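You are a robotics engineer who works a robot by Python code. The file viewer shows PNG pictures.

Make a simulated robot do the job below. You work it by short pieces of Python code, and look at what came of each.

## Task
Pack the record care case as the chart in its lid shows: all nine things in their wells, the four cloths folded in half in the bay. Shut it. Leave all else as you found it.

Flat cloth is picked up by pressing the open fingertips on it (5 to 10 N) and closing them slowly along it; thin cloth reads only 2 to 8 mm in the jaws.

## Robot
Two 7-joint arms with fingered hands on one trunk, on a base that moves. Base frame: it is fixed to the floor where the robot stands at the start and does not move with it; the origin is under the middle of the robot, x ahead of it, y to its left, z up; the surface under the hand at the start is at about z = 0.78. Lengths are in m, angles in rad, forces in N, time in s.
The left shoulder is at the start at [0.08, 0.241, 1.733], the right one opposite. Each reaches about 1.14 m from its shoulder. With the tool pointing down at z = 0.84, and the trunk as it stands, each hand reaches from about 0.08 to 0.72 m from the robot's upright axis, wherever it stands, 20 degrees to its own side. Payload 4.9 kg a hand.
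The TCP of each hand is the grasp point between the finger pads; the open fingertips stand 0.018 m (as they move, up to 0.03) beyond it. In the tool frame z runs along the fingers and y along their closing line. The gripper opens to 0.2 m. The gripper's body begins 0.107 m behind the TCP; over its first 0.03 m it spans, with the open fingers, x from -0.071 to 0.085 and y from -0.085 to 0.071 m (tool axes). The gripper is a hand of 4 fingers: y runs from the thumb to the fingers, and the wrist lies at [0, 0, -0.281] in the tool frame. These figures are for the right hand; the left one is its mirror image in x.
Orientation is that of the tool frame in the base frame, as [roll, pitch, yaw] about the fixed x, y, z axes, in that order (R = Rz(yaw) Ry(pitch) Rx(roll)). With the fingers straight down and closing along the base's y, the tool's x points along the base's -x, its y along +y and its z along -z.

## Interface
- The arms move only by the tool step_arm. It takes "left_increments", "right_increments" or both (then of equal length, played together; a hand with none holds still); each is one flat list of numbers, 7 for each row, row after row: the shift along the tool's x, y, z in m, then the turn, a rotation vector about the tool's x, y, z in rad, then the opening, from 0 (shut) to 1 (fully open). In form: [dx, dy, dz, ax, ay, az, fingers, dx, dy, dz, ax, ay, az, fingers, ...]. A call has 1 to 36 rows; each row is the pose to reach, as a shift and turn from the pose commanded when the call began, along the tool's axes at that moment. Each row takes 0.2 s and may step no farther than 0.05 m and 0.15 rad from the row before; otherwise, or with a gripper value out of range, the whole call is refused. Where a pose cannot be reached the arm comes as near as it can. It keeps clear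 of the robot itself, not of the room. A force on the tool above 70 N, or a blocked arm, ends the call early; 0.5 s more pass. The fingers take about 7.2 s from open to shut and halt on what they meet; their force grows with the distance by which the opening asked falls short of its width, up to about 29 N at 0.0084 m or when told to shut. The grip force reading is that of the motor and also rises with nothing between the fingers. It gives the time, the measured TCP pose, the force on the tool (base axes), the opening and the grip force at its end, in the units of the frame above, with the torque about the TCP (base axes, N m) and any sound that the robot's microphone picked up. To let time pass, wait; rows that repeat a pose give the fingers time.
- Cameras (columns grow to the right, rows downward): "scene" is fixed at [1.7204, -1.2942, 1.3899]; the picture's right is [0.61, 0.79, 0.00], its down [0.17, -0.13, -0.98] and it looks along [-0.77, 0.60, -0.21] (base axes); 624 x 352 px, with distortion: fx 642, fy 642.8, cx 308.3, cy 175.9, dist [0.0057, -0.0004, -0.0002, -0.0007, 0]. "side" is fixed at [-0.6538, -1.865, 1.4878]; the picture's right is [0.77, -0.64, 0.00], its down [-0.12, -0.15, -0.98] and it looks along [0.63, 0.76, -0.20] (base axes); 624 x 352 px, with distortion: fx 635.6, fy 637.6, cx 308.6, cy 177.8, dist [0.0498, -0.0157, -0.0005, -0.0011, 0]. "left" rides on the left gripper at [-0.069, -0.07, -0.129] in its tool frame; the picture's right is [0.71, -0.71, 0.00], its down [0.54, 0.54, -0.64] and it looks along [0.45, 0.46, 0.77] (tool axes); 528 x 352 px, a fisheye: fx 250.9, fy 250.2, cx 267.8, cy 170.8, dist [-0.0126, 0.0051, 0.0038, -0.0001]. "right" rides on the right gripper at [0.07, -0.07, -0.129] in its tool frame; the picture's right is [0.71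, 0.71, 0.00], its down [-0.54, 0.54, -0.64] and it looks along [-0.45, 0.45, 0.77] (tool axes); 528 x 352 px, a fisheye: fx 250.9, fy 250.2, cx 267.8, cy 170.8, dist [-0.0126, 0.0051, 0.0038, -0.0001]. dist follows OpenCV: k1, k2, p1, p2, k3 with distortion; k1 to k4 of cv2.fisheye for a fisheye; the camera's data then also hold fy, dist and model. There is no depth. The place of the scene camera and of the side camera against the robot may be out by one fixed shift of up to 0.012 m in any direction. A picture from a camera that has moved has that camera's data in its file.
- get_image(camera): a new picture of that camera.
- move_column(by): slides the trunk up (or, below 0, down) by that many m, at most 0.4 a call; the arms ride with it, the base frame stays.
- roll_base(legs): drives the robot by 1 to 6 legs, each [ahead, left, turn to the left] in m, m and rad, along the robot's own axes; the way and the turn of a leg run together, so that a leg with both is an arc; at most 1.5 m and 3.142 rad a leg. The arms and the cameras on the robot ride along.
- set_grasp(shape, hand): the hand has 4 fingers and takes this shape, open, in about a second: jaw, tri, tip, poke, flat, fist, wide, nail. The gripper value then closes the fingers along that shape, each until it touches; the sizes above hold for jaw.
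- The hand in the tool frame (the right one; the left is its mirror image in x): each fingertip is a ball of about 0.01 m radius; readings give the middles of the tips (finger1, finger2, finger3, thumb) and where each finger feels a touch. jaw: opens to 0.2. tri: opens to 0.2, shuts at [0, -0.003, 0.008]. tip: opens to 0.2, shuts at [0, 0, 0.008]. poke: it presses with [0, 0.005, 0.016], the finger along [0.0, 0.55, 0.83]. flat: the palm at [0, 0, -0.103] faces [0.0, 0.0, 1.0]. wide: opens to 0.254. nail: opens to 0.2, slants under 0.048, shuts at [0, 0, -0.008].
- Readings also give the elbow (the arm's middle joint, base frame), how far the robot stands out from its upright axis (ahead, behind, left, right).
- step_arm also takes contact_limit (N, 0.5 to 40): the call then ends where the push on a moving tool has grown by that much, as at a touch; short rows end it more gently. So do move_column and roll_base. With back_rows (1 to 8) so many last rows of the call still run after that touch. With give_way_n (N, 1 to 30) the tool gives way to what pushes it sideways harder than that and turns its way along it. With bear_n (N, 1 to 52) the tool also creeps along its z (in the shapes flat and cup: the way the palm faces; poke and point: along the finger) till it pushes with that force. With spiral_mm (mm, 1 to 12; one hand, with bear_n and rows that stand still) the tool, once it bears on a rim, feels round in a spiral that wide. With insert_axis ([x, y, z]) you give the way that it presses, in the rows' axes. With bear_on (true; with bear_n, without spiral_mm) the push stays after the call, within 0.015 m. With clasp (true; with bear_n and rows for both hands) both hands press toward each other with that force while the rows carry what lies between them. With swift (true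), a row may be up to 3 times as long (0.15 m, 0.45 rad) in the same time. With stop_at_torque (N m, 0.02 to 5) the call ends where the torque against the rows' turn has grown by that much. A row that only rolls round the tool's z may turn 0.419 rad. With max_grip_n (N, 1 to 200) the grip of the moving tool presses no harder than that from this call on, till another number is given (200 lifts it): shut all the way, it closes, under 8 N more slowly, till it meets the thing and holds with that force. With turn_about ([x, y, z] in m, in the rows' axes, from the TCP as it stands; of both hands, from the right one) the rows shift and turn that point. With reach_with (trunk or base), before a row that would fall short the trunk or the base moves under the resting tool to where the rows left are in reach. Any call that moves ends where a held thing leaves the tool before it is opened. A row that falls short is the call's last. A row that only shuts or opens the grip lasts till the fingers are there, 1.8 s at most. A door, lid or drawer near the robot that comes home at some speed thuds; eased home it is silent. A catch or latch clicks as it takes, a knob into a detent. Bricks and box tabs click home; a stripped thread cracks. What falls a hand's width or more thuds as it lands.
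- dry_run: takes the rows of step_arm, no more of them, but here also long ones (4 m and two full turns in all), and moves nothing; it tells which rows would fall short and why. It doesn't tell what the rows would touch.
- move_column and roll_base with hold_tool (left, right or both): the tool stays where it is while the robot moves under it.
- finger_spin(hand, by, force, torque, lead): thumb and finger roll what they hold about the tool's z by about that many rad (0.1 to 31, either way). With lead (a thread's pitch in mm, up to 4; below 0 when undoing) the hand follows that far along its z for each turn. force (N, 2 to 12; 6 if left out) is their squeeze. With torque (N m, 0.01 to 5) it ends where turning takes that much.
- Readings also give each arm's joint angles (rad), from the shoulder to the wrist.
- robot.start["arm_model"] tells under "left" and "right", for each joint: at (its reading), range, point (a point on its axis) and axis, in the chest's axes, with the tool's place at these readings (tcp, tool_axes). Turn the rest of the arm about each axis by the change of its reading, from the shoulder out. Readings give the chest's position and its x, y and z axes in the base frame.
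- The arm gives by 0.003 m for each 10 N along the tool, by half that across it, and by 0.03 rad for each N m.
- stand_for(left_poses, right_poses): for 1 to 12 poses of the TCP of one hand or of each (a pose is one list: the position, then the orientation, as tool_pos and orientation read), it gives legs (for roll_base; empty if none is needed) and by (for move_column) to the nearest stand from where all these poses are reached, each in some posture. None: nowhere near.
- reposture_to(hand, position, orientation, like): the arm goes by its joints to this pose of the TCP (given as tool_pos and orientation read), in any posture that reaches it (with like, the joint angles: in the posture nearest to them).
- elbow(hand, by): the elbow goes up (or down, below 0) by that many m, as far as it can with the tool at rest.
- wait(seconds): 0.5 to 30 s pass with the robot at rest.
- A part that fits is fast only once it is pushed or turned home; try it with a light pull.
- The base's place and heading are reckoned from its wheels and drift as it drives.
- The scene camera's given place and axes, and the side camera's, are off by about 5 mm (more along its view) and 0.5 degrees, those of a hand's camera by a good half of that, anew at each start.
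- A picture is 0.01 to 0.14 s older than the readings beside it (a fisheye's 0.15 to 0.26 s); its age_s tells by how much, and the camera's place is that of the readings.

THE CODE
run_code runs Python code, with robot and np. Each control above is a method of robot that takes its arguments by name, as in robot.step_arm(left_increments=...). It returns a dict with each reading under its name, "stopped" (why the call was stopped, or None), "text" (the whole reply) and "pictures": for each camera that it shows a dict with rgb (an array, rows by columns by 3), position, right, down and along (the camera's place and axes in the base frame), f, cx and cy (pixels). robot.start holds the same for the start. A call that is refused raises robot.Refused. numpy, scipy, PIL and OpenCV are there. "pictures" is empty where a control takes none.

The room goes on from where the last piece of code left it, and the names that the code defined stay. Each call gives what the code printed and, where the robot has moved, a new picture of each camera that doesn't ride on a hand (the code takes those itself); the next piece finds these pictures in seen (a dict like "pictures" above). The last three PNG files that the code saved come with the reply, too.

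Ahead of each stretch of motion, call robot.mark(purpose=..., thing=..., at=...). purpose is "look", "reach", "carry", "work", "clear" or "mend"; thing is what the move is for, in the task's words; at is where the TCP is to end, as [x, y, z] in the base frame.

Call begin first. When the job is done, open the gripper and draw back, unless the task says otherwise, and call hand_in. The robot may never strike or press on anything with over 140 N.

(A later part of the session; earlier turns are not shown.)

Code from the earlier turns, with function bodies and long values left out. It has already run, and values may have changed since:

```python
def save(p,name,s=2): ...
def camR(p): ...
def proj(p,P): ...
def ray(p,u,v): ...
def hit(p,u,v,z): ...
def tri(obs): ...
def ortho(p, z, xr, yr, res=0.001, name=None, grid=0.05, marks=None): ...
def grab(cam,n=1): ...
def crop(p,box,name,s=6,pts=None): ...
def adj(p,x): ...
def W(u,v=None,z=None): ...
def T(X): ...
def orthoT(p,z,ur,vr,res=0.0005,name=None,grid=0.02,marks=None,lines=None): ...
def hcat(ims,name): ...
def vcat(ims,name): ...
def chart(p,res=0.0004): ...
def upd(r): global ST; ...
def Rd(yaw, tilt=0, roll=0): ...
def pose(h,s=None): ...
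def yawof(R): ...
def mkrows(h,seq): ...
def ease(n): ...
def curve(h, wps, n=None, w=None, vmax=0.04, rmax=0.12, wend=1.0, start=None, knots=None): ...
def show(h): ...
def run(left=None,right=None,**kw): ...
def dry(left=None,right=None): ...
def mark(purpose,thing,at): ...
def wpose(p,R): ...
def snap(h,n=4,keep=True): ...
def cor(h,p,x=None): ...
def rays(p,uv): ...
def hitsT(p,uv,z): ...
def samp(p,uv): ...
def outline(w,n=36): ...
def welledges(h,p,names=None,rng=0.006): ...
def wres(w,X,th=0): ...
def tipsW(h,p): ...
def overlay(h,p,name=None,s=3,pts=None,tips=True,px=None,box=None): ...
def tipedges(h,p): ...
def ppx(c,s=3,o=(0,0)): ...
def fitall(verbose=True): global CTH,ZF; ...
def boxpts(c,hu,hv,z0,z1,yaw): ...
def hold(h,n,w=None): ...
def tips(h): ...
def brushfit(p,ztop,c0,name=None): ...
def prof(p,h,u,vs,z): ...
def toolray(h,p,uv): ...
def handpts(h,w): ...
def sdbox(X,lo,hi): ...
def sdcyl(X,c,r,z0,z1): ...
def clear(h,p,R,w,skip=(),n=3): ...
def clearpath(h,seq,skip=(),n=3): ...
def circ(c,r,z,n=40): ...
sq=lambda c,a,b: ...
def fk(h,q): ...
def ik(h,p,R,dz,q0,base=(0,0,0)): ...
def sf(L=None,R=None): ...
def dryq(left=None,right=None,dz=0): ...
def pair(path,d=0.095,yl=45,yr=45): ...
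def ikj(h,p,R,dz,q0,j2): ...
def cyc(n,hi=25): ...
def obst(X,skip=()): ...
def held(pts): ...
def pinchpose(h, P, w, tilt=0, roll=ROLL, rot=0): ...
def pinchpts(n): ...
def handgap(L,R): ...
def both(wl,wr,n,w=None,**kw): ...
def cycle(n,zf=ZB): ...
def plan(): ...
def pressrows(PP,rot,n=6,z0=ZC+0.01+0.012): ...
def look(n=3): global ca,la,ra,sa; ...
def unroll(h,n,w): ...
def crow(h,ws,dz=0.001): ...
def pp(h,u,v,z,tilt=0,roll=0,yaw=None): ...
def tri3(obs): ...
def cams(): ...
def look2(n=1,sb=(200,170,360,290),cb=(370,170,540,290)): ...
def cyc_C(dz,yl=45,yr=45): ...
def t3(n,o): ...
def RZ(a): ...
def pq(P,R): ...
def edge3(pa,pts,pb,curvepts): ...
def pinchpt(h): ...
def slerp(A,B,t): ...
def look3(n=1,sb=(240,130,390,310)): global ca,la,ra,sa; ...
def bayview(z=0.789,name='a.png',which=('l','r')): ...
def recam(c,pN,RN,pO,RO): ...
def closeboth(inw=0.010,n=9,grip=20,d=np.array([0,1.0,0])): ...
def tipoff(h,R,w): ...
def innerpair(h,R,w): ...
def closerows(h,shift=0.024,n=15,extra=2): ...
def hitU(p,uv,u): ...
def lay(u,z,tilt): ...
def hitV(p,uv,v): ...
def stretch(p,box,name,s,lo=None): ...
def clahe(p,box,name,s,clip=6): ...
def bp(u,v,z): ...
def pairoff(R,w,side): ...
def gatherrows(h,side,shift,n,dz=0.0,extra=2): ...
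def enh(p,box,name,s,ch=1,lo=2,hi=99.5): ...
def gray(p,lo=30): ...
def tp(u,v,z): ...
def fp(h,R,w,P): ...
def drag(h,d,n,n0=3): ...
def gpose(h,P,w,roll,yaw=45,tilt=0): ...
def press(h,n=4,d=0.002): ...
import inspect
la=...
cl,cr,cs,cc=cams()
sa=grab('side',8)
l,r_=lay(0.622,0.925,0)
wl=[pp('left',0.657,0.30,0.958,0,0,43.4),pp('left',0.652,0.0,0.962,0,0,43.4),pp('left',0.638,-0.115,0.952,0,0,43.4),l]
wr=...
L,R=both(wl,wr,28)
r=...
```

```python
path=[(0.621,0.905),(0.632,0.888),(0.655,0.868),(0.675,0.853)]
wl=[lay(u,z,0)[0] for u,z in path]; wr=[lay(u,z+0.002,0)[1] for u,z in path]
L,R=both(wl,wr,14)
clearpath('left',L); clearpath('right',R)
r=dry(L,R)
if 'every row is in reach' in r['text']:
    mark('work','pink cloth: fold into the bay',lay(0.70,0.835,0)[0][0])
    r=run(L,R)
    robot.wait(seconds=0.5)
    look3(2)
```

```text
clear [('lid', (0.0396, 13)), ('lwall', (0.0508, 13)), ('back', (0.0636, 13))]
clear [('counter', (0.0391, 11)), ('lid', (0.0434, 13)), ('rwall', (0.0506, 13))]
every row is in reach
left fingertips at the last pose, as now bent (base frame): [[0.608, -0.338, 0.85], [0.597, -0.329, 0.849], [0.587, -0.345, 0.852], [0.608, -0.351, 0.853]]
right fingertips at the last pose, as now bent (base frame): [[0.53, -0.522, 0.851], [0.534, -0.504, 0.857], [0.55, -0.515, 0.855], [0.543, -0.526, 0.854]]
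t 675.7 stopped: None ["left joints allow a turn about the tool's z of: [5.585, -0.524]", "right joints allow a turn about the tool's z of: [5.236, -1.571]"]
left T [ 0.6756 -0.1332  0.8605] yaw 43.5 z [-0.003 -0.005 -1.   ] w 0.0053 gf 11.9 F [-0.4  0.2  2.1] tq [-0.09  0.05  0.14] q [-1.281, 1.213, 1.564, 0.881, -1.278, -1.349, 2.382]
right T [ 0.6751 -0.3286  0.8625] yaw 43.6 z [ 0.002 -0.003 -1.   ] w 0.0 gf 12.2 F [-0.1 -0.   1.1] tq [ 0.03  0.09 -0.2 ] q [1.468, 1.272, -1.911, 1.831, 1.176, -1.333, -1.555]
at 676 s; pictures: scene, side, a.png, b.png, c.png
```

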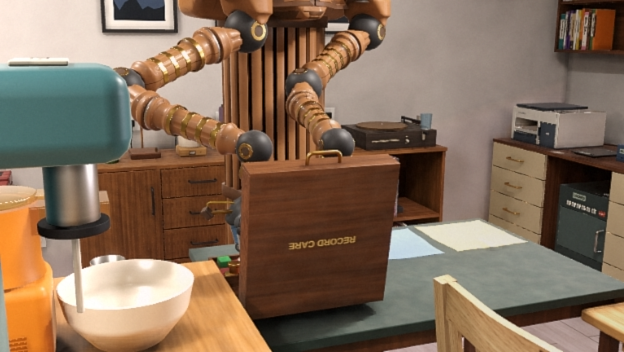

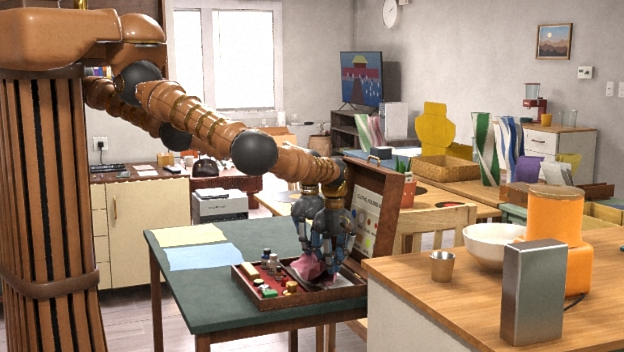

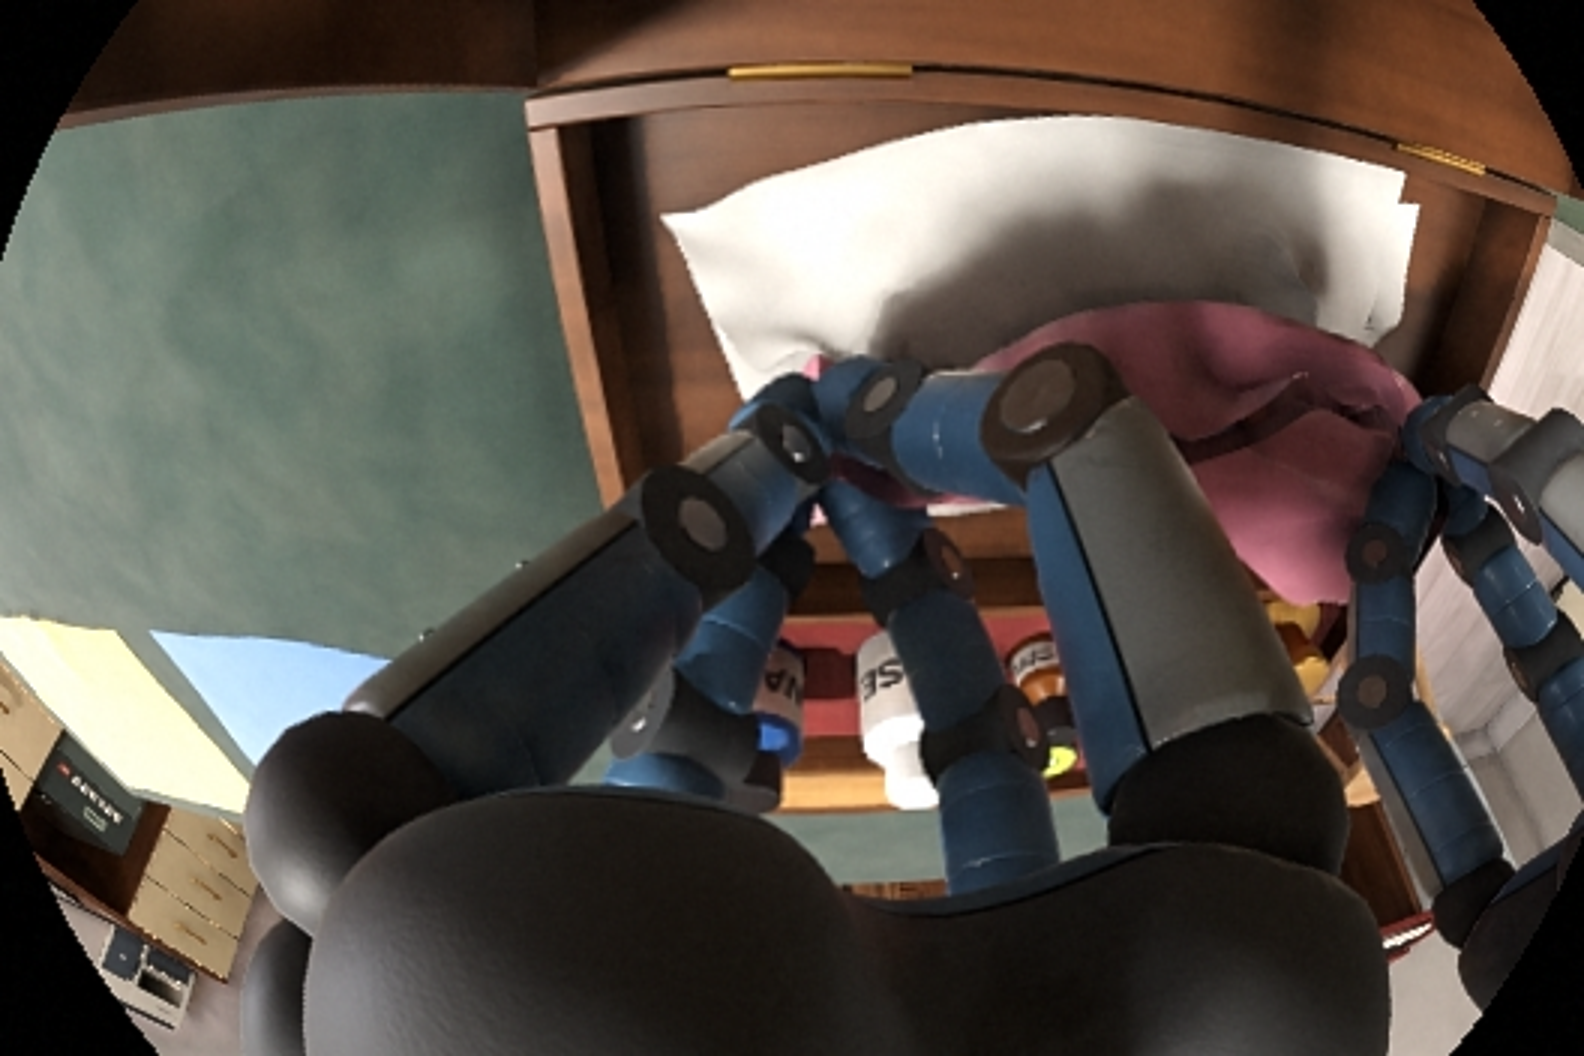

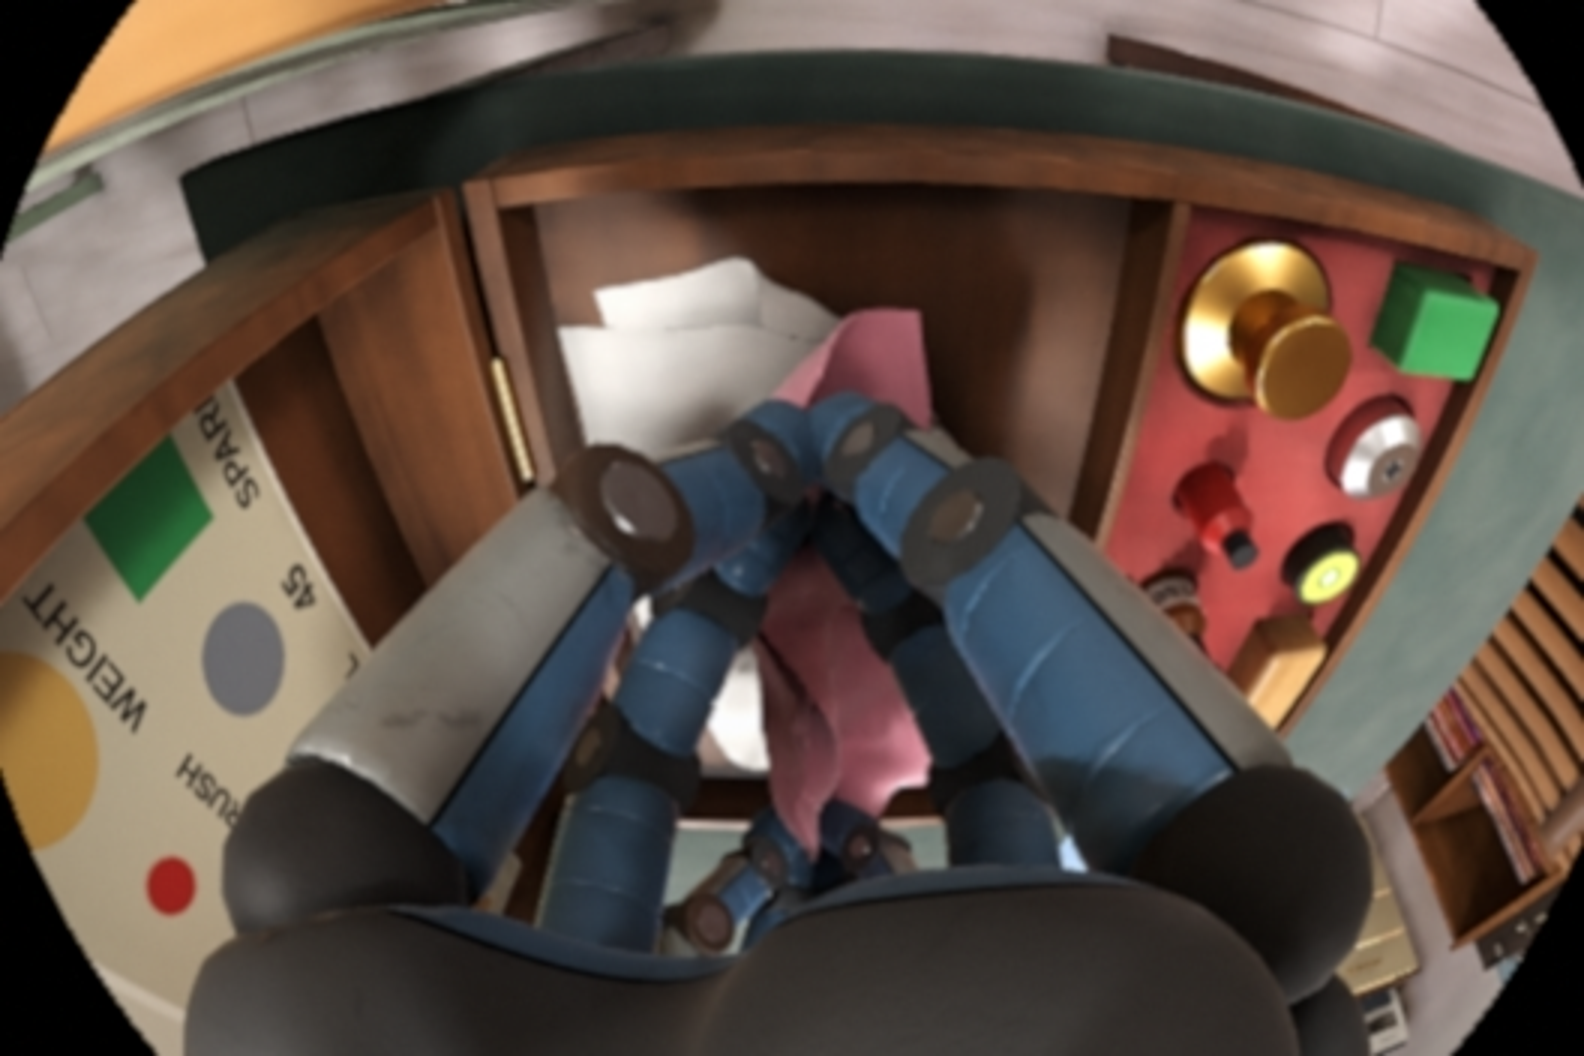

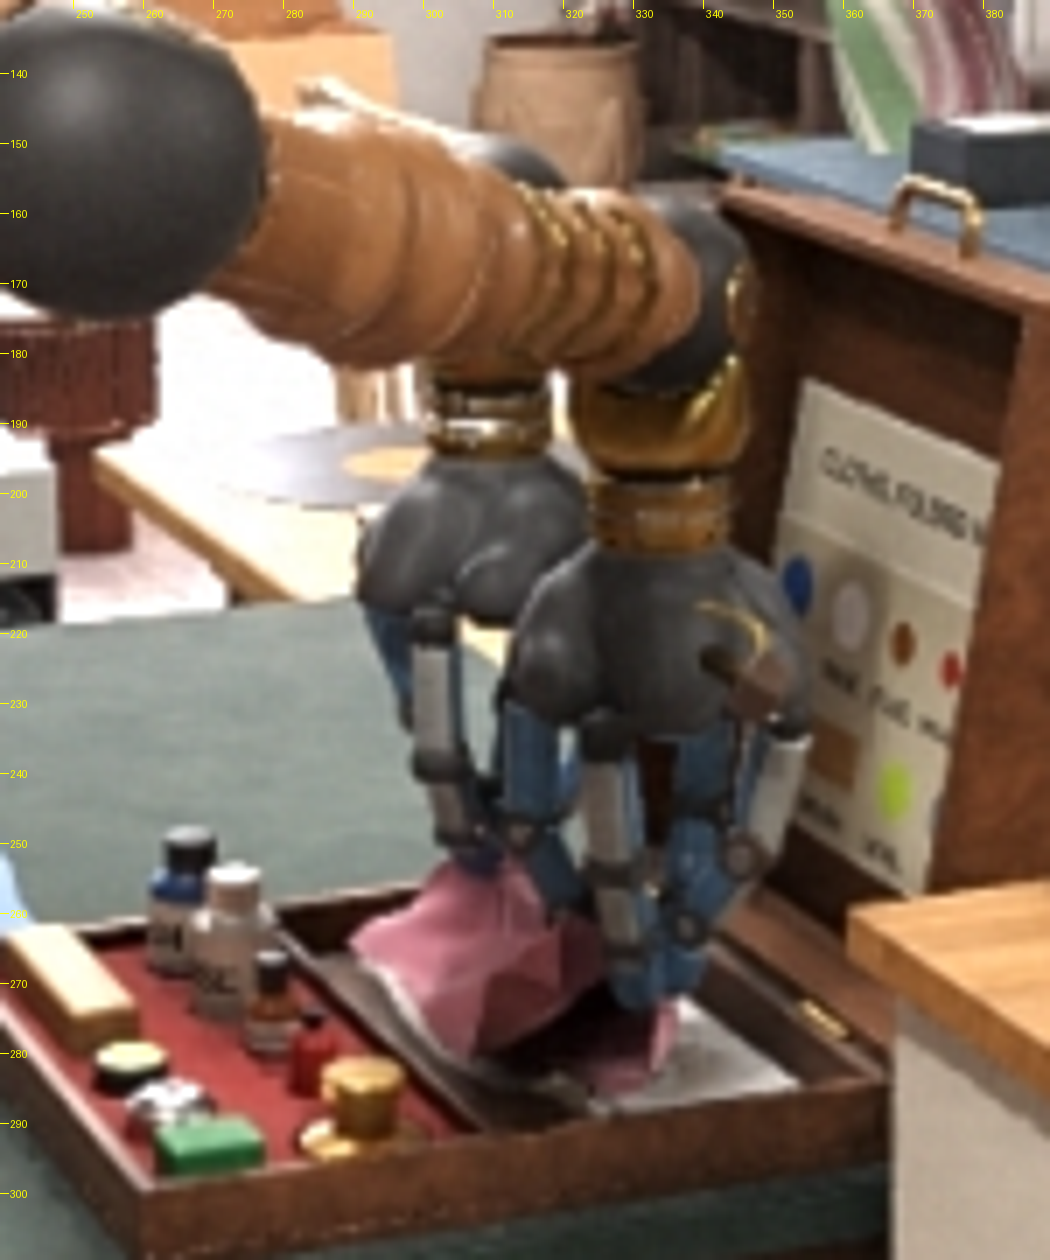

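```python
cl,cr,cs,cc=cams()
crop(la,(220,90,360,200),'a.png',10)
print(hitsT(cl,[(272,119)],0.805), hitsT(cr,[(306,104)],0.795),hitsT(cr,[(285,104)],0.797))
print(hitsT(cl,[(272,173)],0.81))
print(tri3([(cr,(309,260)),(cs,(289.5,264))]))
bayview(0.80,'b.png')
```

```text
[[ 0.67478043 -0.13859773  0.805     ]] [[ 0.64066105 -0.33851131  0.795     ]] [[ 0.65872695 -0.33944295  0.797     ]]
[[ 0.61897863 -0.13733814  0.81      ]]
(array([ 0.6176, -0.0928,  0.7985]), [0.0031, 0.0031])
at 676 s; pictures: a.png, b.png
```

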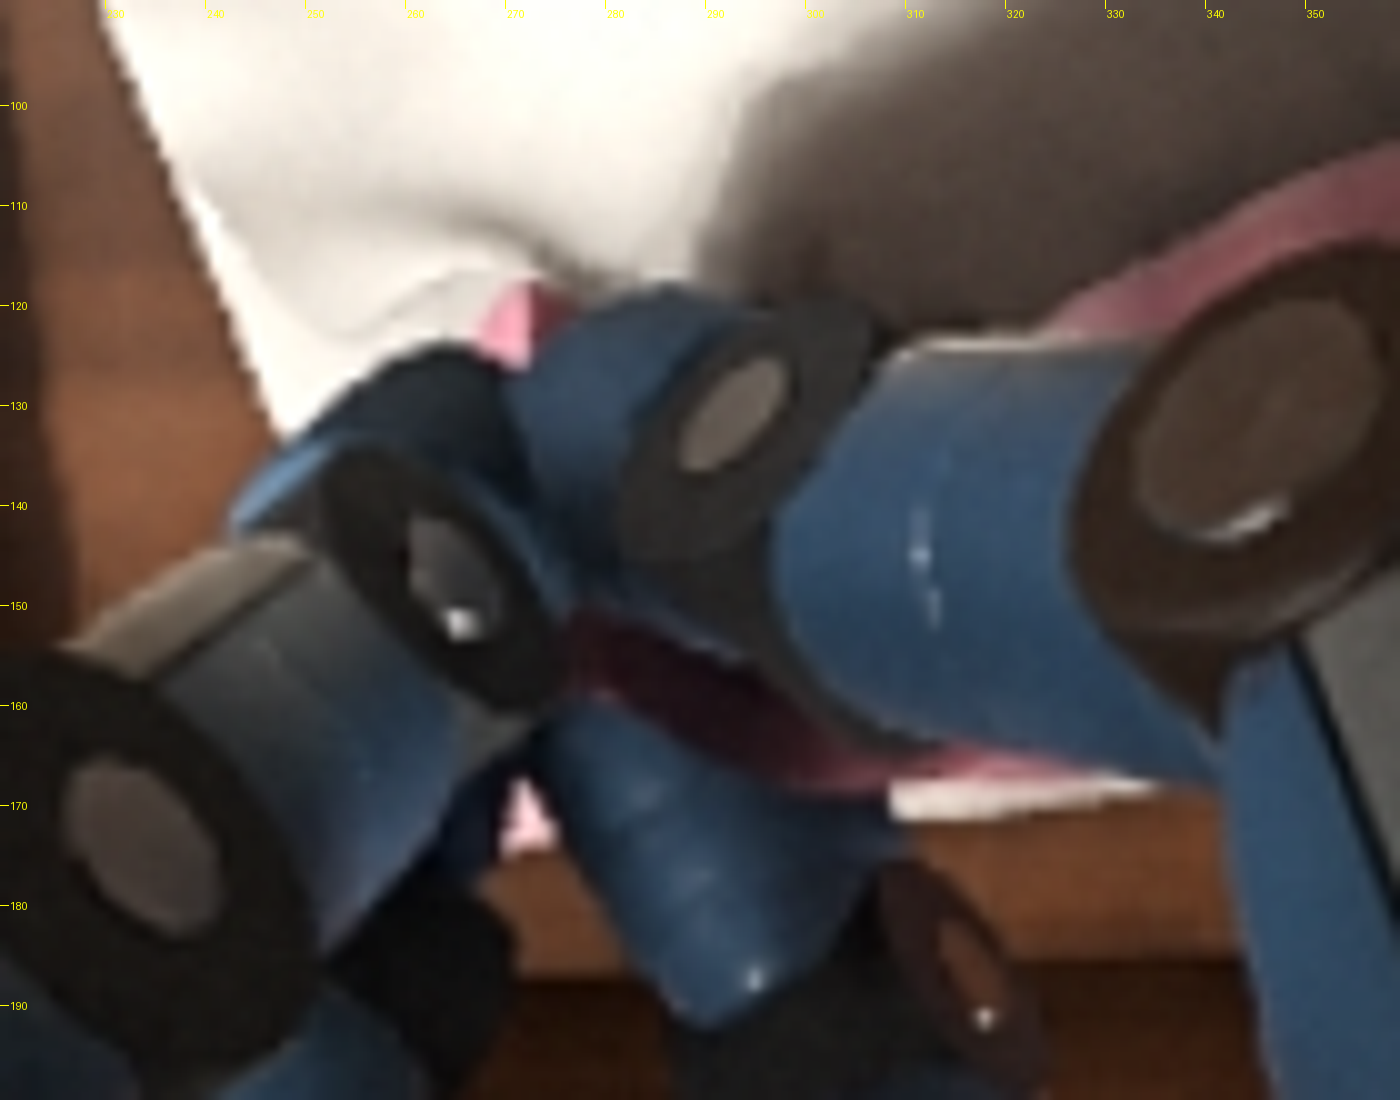

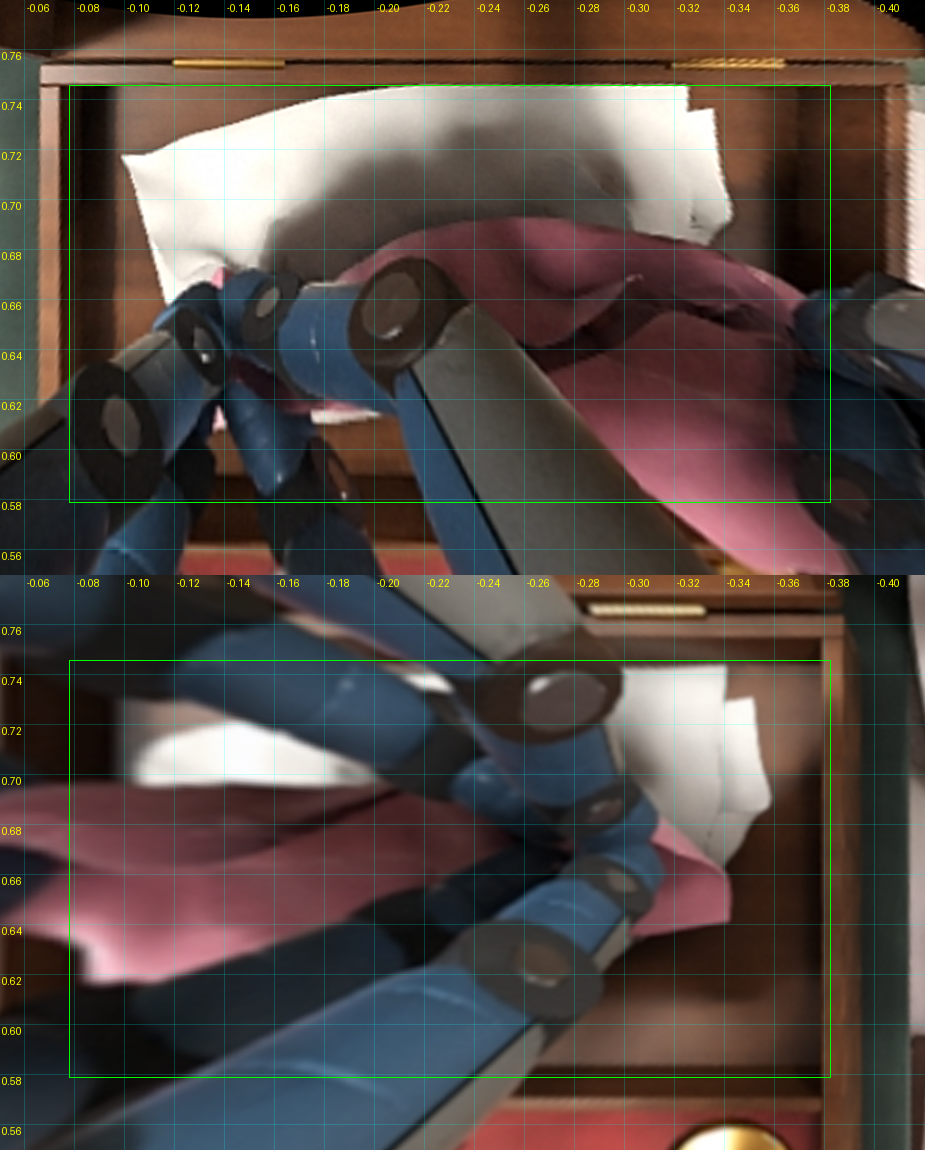

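```python
path=[(0.692,0.845,1),(0.705,0.834,3)]
wl=[lay(u,z,t)[0] for u,z,t in path]; wr=[lay(u,z,t)[1] for u,z,t in path]
L,R=both(wl,wr,8)
clearpath('left',L); clearpath('right',R)
print(clear('left',L[-1][0],L[-1][1],0.045),clear('right',R[-1][0],R[-1][1],0.045))
r=dry(L,R)
if 'every row is in reach' in r['text']:
    r=run(L,R)
    robot.wait(seconds=0.5)
    look3(2)
```

```text
clear [('lid', (0.0145, 7)), ('back', (0.0286, 7)), ('lwall', (0.039, 7))]
clear [('lid', (0.0144, 7)), ('back', (0.0287, 7)), ('counter', (0.0379, 7))]
[('lid', 0.0032), ('back', 0.0178), ('lwall', 0.0277)] [('lid', 0.0045), ('back', 0.0179), ('rwall', 0.0268)]
every row is in reach
left fingertips at the last pose, as now bent (base frame): [[0.636, -0.346, 0.832], [0.625, -0.338, 0.83], [0.615, -0.354, 0.833], [0.636, -0.359, 0.835]]
right fingertips at the last pose, as now bent (base frame): [[0.558, -0.531, 0.83], [0.562, -0.514, 0.836], [0.578, -0.524, 0.835], [0.571, -0.535, 0.834]]
t 678.4 stopped: None ["left joints allow a turn about the tool's z of: [5.585, -0.524]", "right joints allow a turn about the tool's z of: [5.411, -1.571]"]
left T [ 0.7044 -0.1329  0.8422] yaw 43.5 z [ 0.052 -0.001 -0.999] w 0.0053 gf 12.1 F [-0.3 -0.6  0.5] tq [ 0.15 -0.05  0.21] q [-1.208, 1.19, 1.527, 0.749, -1.278, -1.267, 2.447]
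right T [ 0.7044 -0.3284  0.8426] yaw 44.1 z [ 0.054  0.005 -0.999] w 0.0 gf 11.9 F [-0.8 -0.1  0.3] tq [ 0.06 -0.2  -0.24] q [1.44, 1.241, -1.909, 1.758, 1.133, -1.276, -1.59]
at 682 s; pictures: scene, side, a.png, b.png, c.png
```

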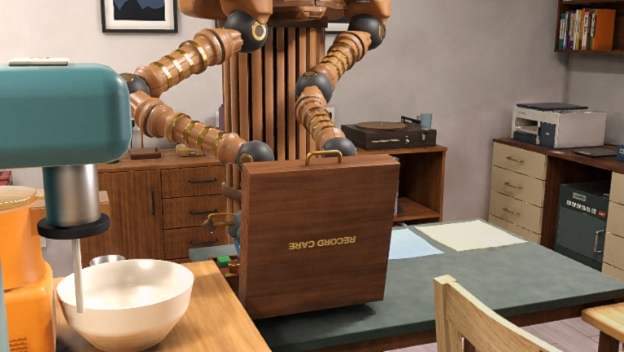

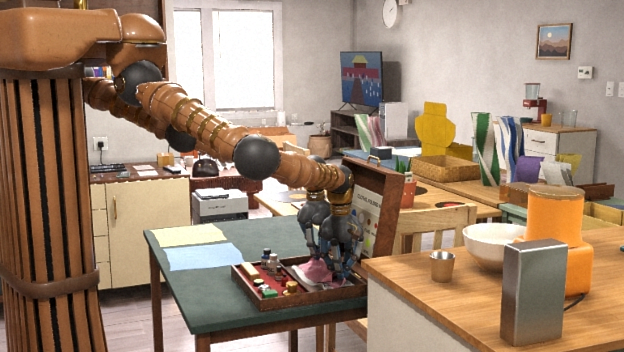

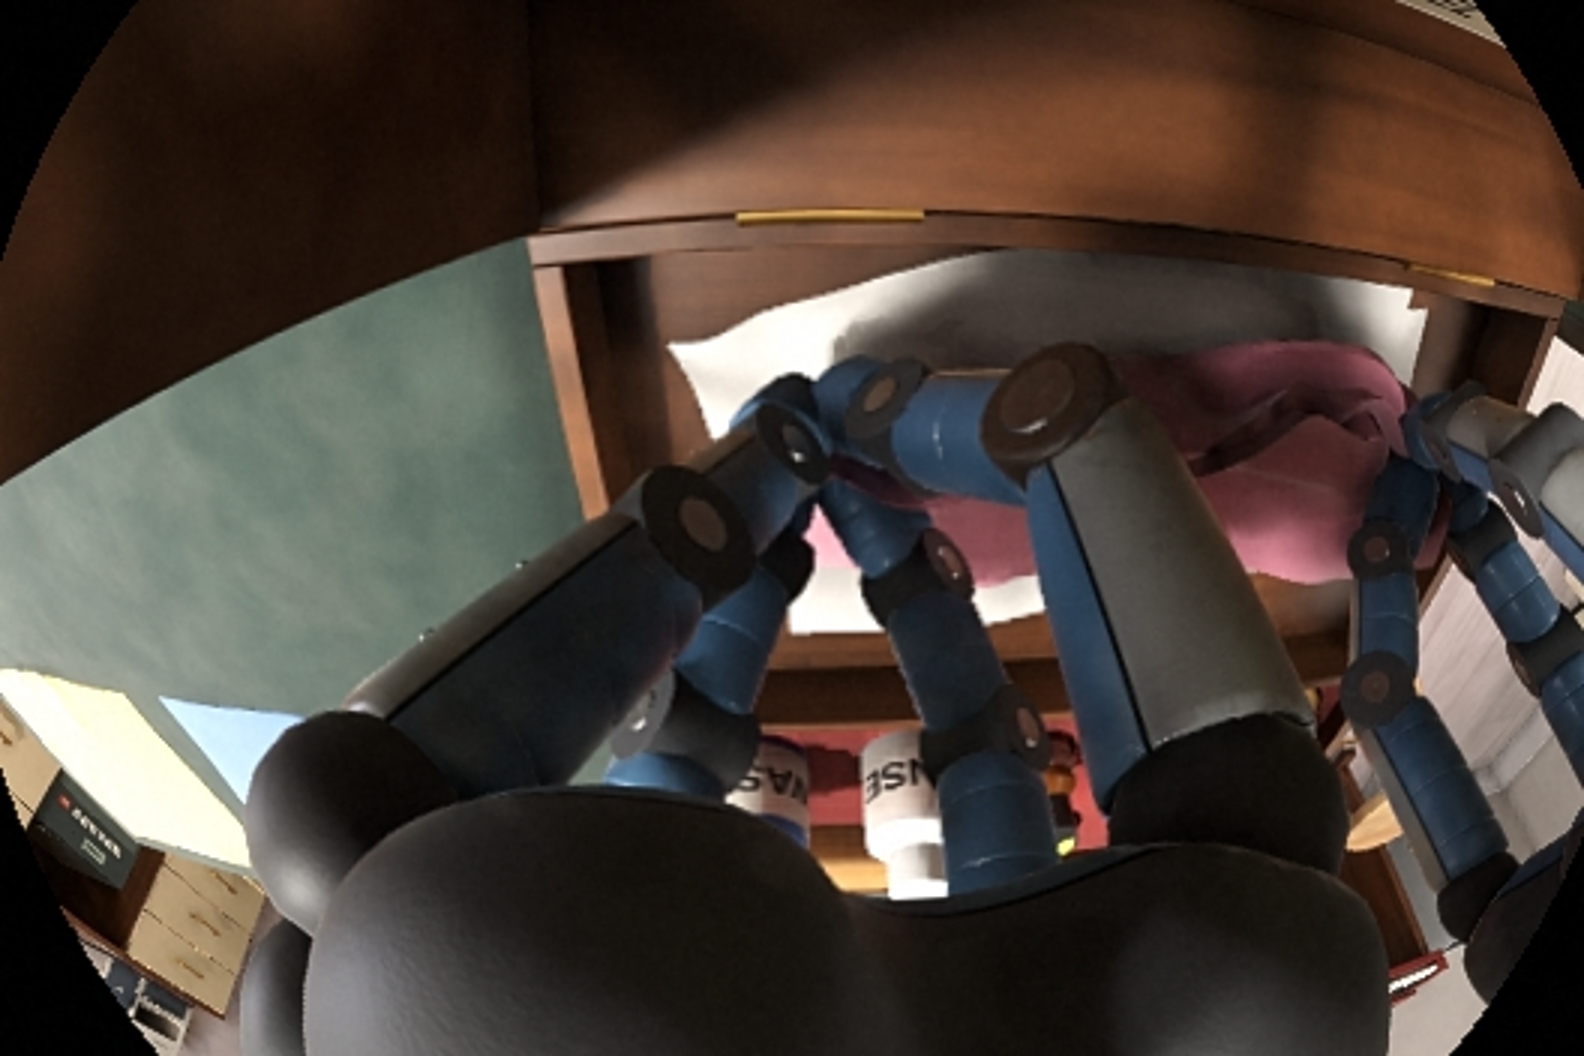

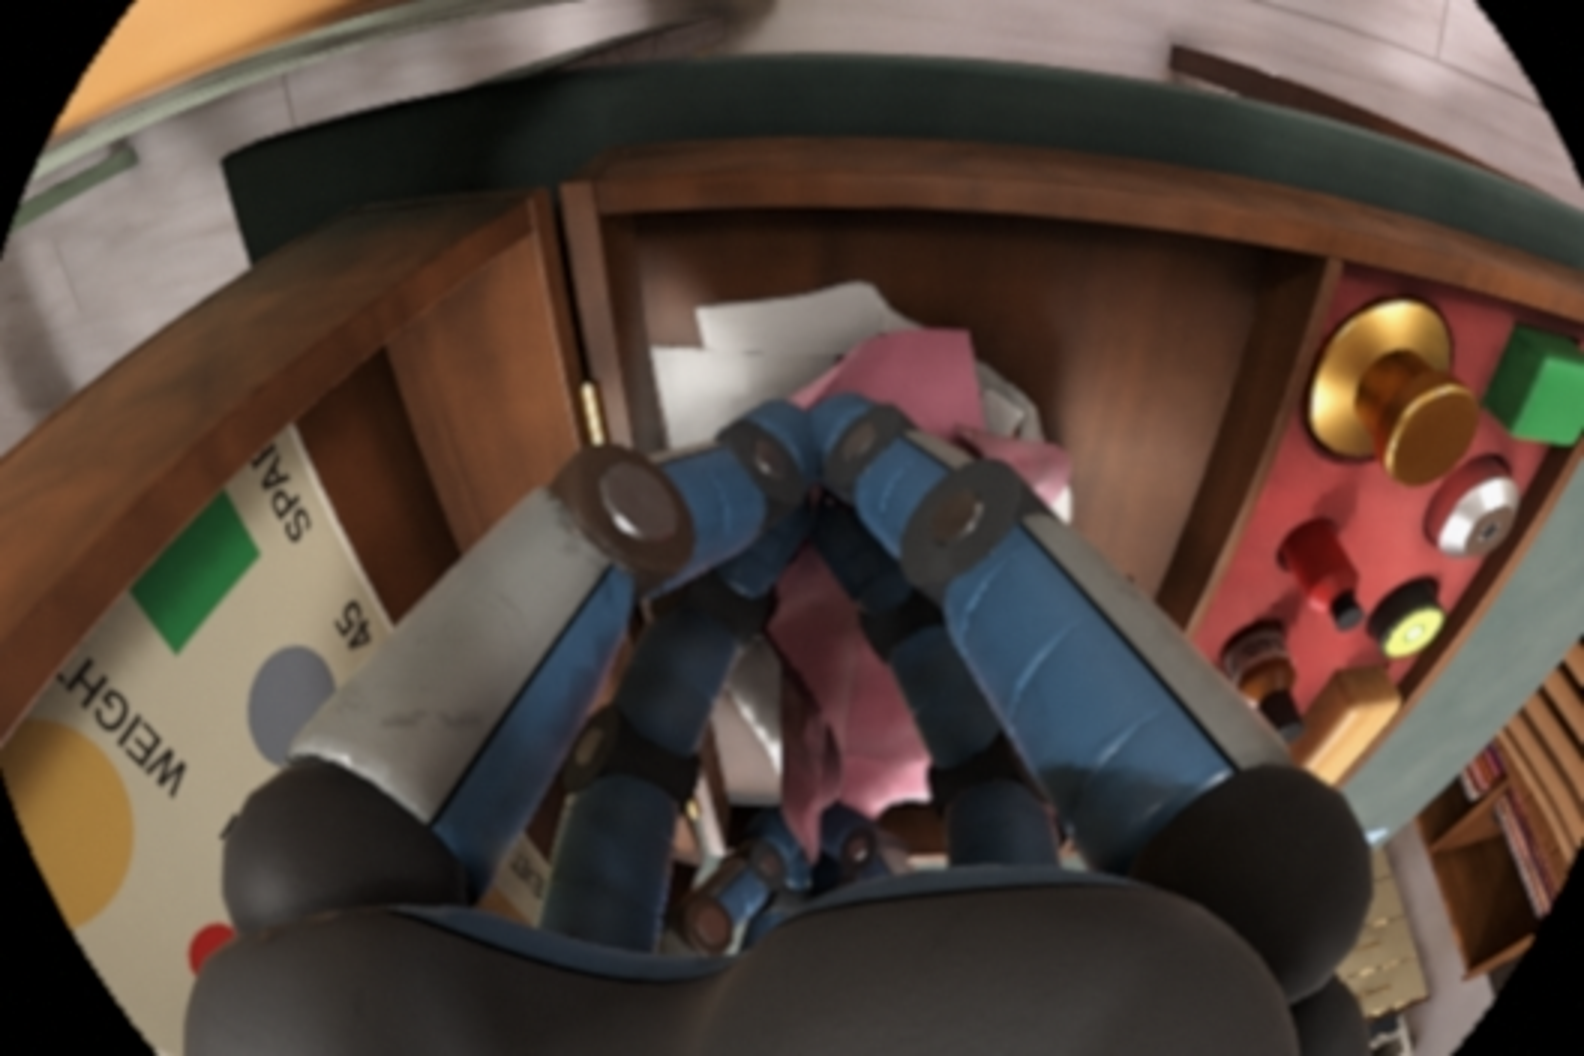

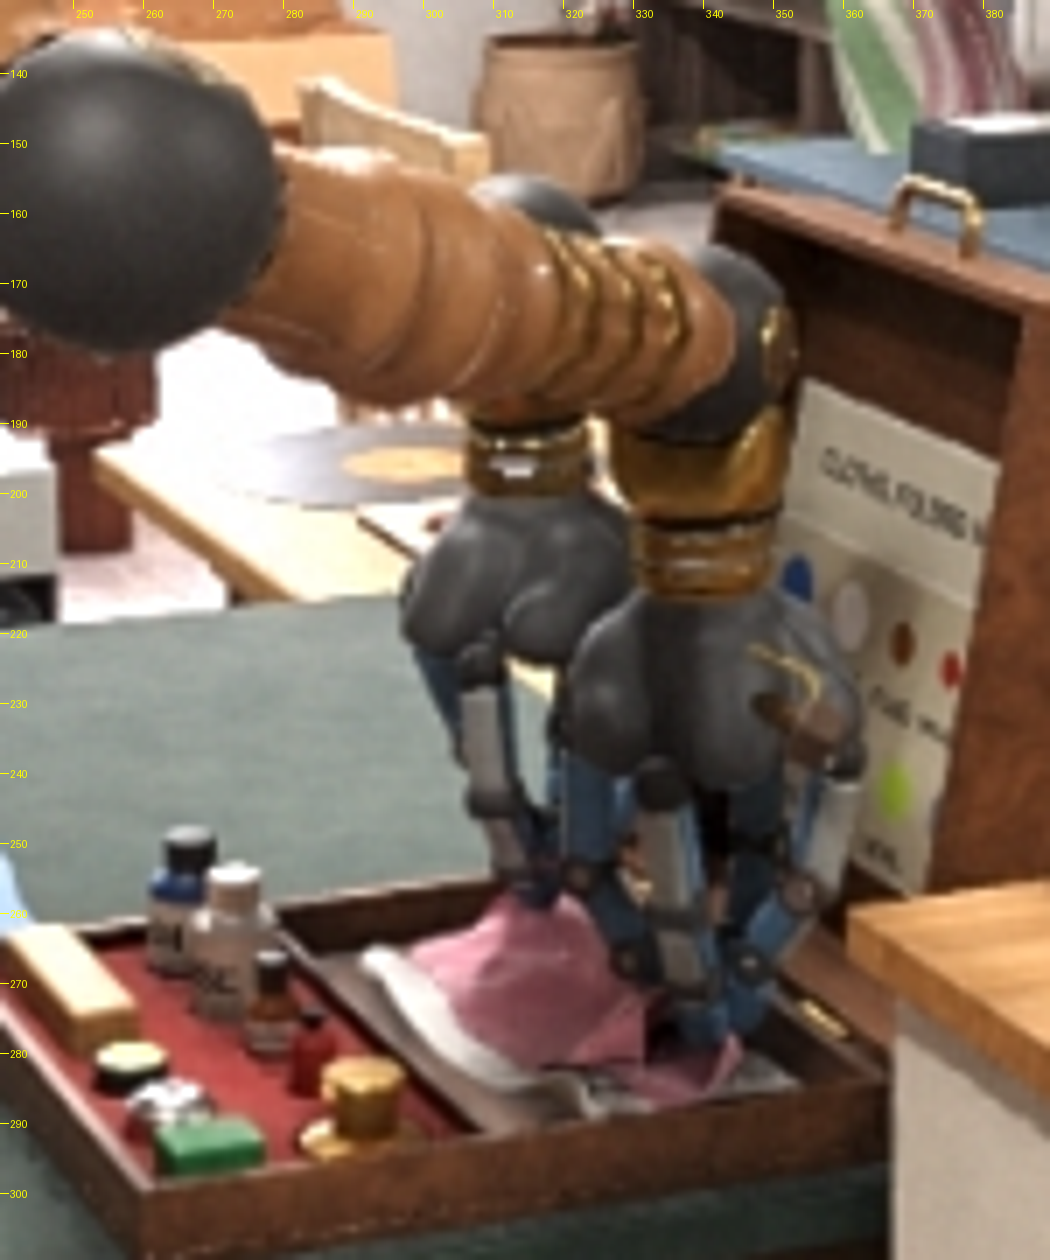

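```python
mark('clear','pink cloth',lay(0.703,0.84,5)[0][0])
l,r_=lay(0.704,0.837,5)
print(clear('left',l[0],l[1],0.04),clear('right',r_[0],r_[1],0.04))
L,R=both([l],[r_],9,w=0.04,wend=0.1)
r=run(L,R)
robot.wait(seconds=0.5)
look3(2)
```

```text
[('lid', 0.0081), ('back', 0.0223), ('lwall', 0.0303)] [('lid', 0.0094), ('back', 0.0224), ('rwall', 0.0293)]
t 684.0 stopped: None ["left joints allow a turn about the tool's z of: [5.585, -0.524]", "right joints allow a turn about the tool's z of: [5.411, -1.571]"]
left T [ 0.7028 -0.1331  0.8453] yaw 43.6 z [ 0.087  0.003 -0.996] w 0.0413 gf 0.0 F [-0.2 -1.5  0.5] tq [ 0.43 -0.02  0.16] q [-1.255, 1.197, 1.562, 0.824, -1.293, -1.236, 2.416]
right T [ 0.7037 -0.3296  0.8447] yaw 43.8 z [ 0.085 -0.005 -0.996] w 0.0399 gf 0.2 F [-0.3  0.6 -0.4] tq [-0.07 -0.05 -0.23] q [1.456, 1.241, -1.916, 1.789, 1.091, -1.265, -1.559]
at 685 s; pictures: scene, side, a.png, b.png, c.png
```

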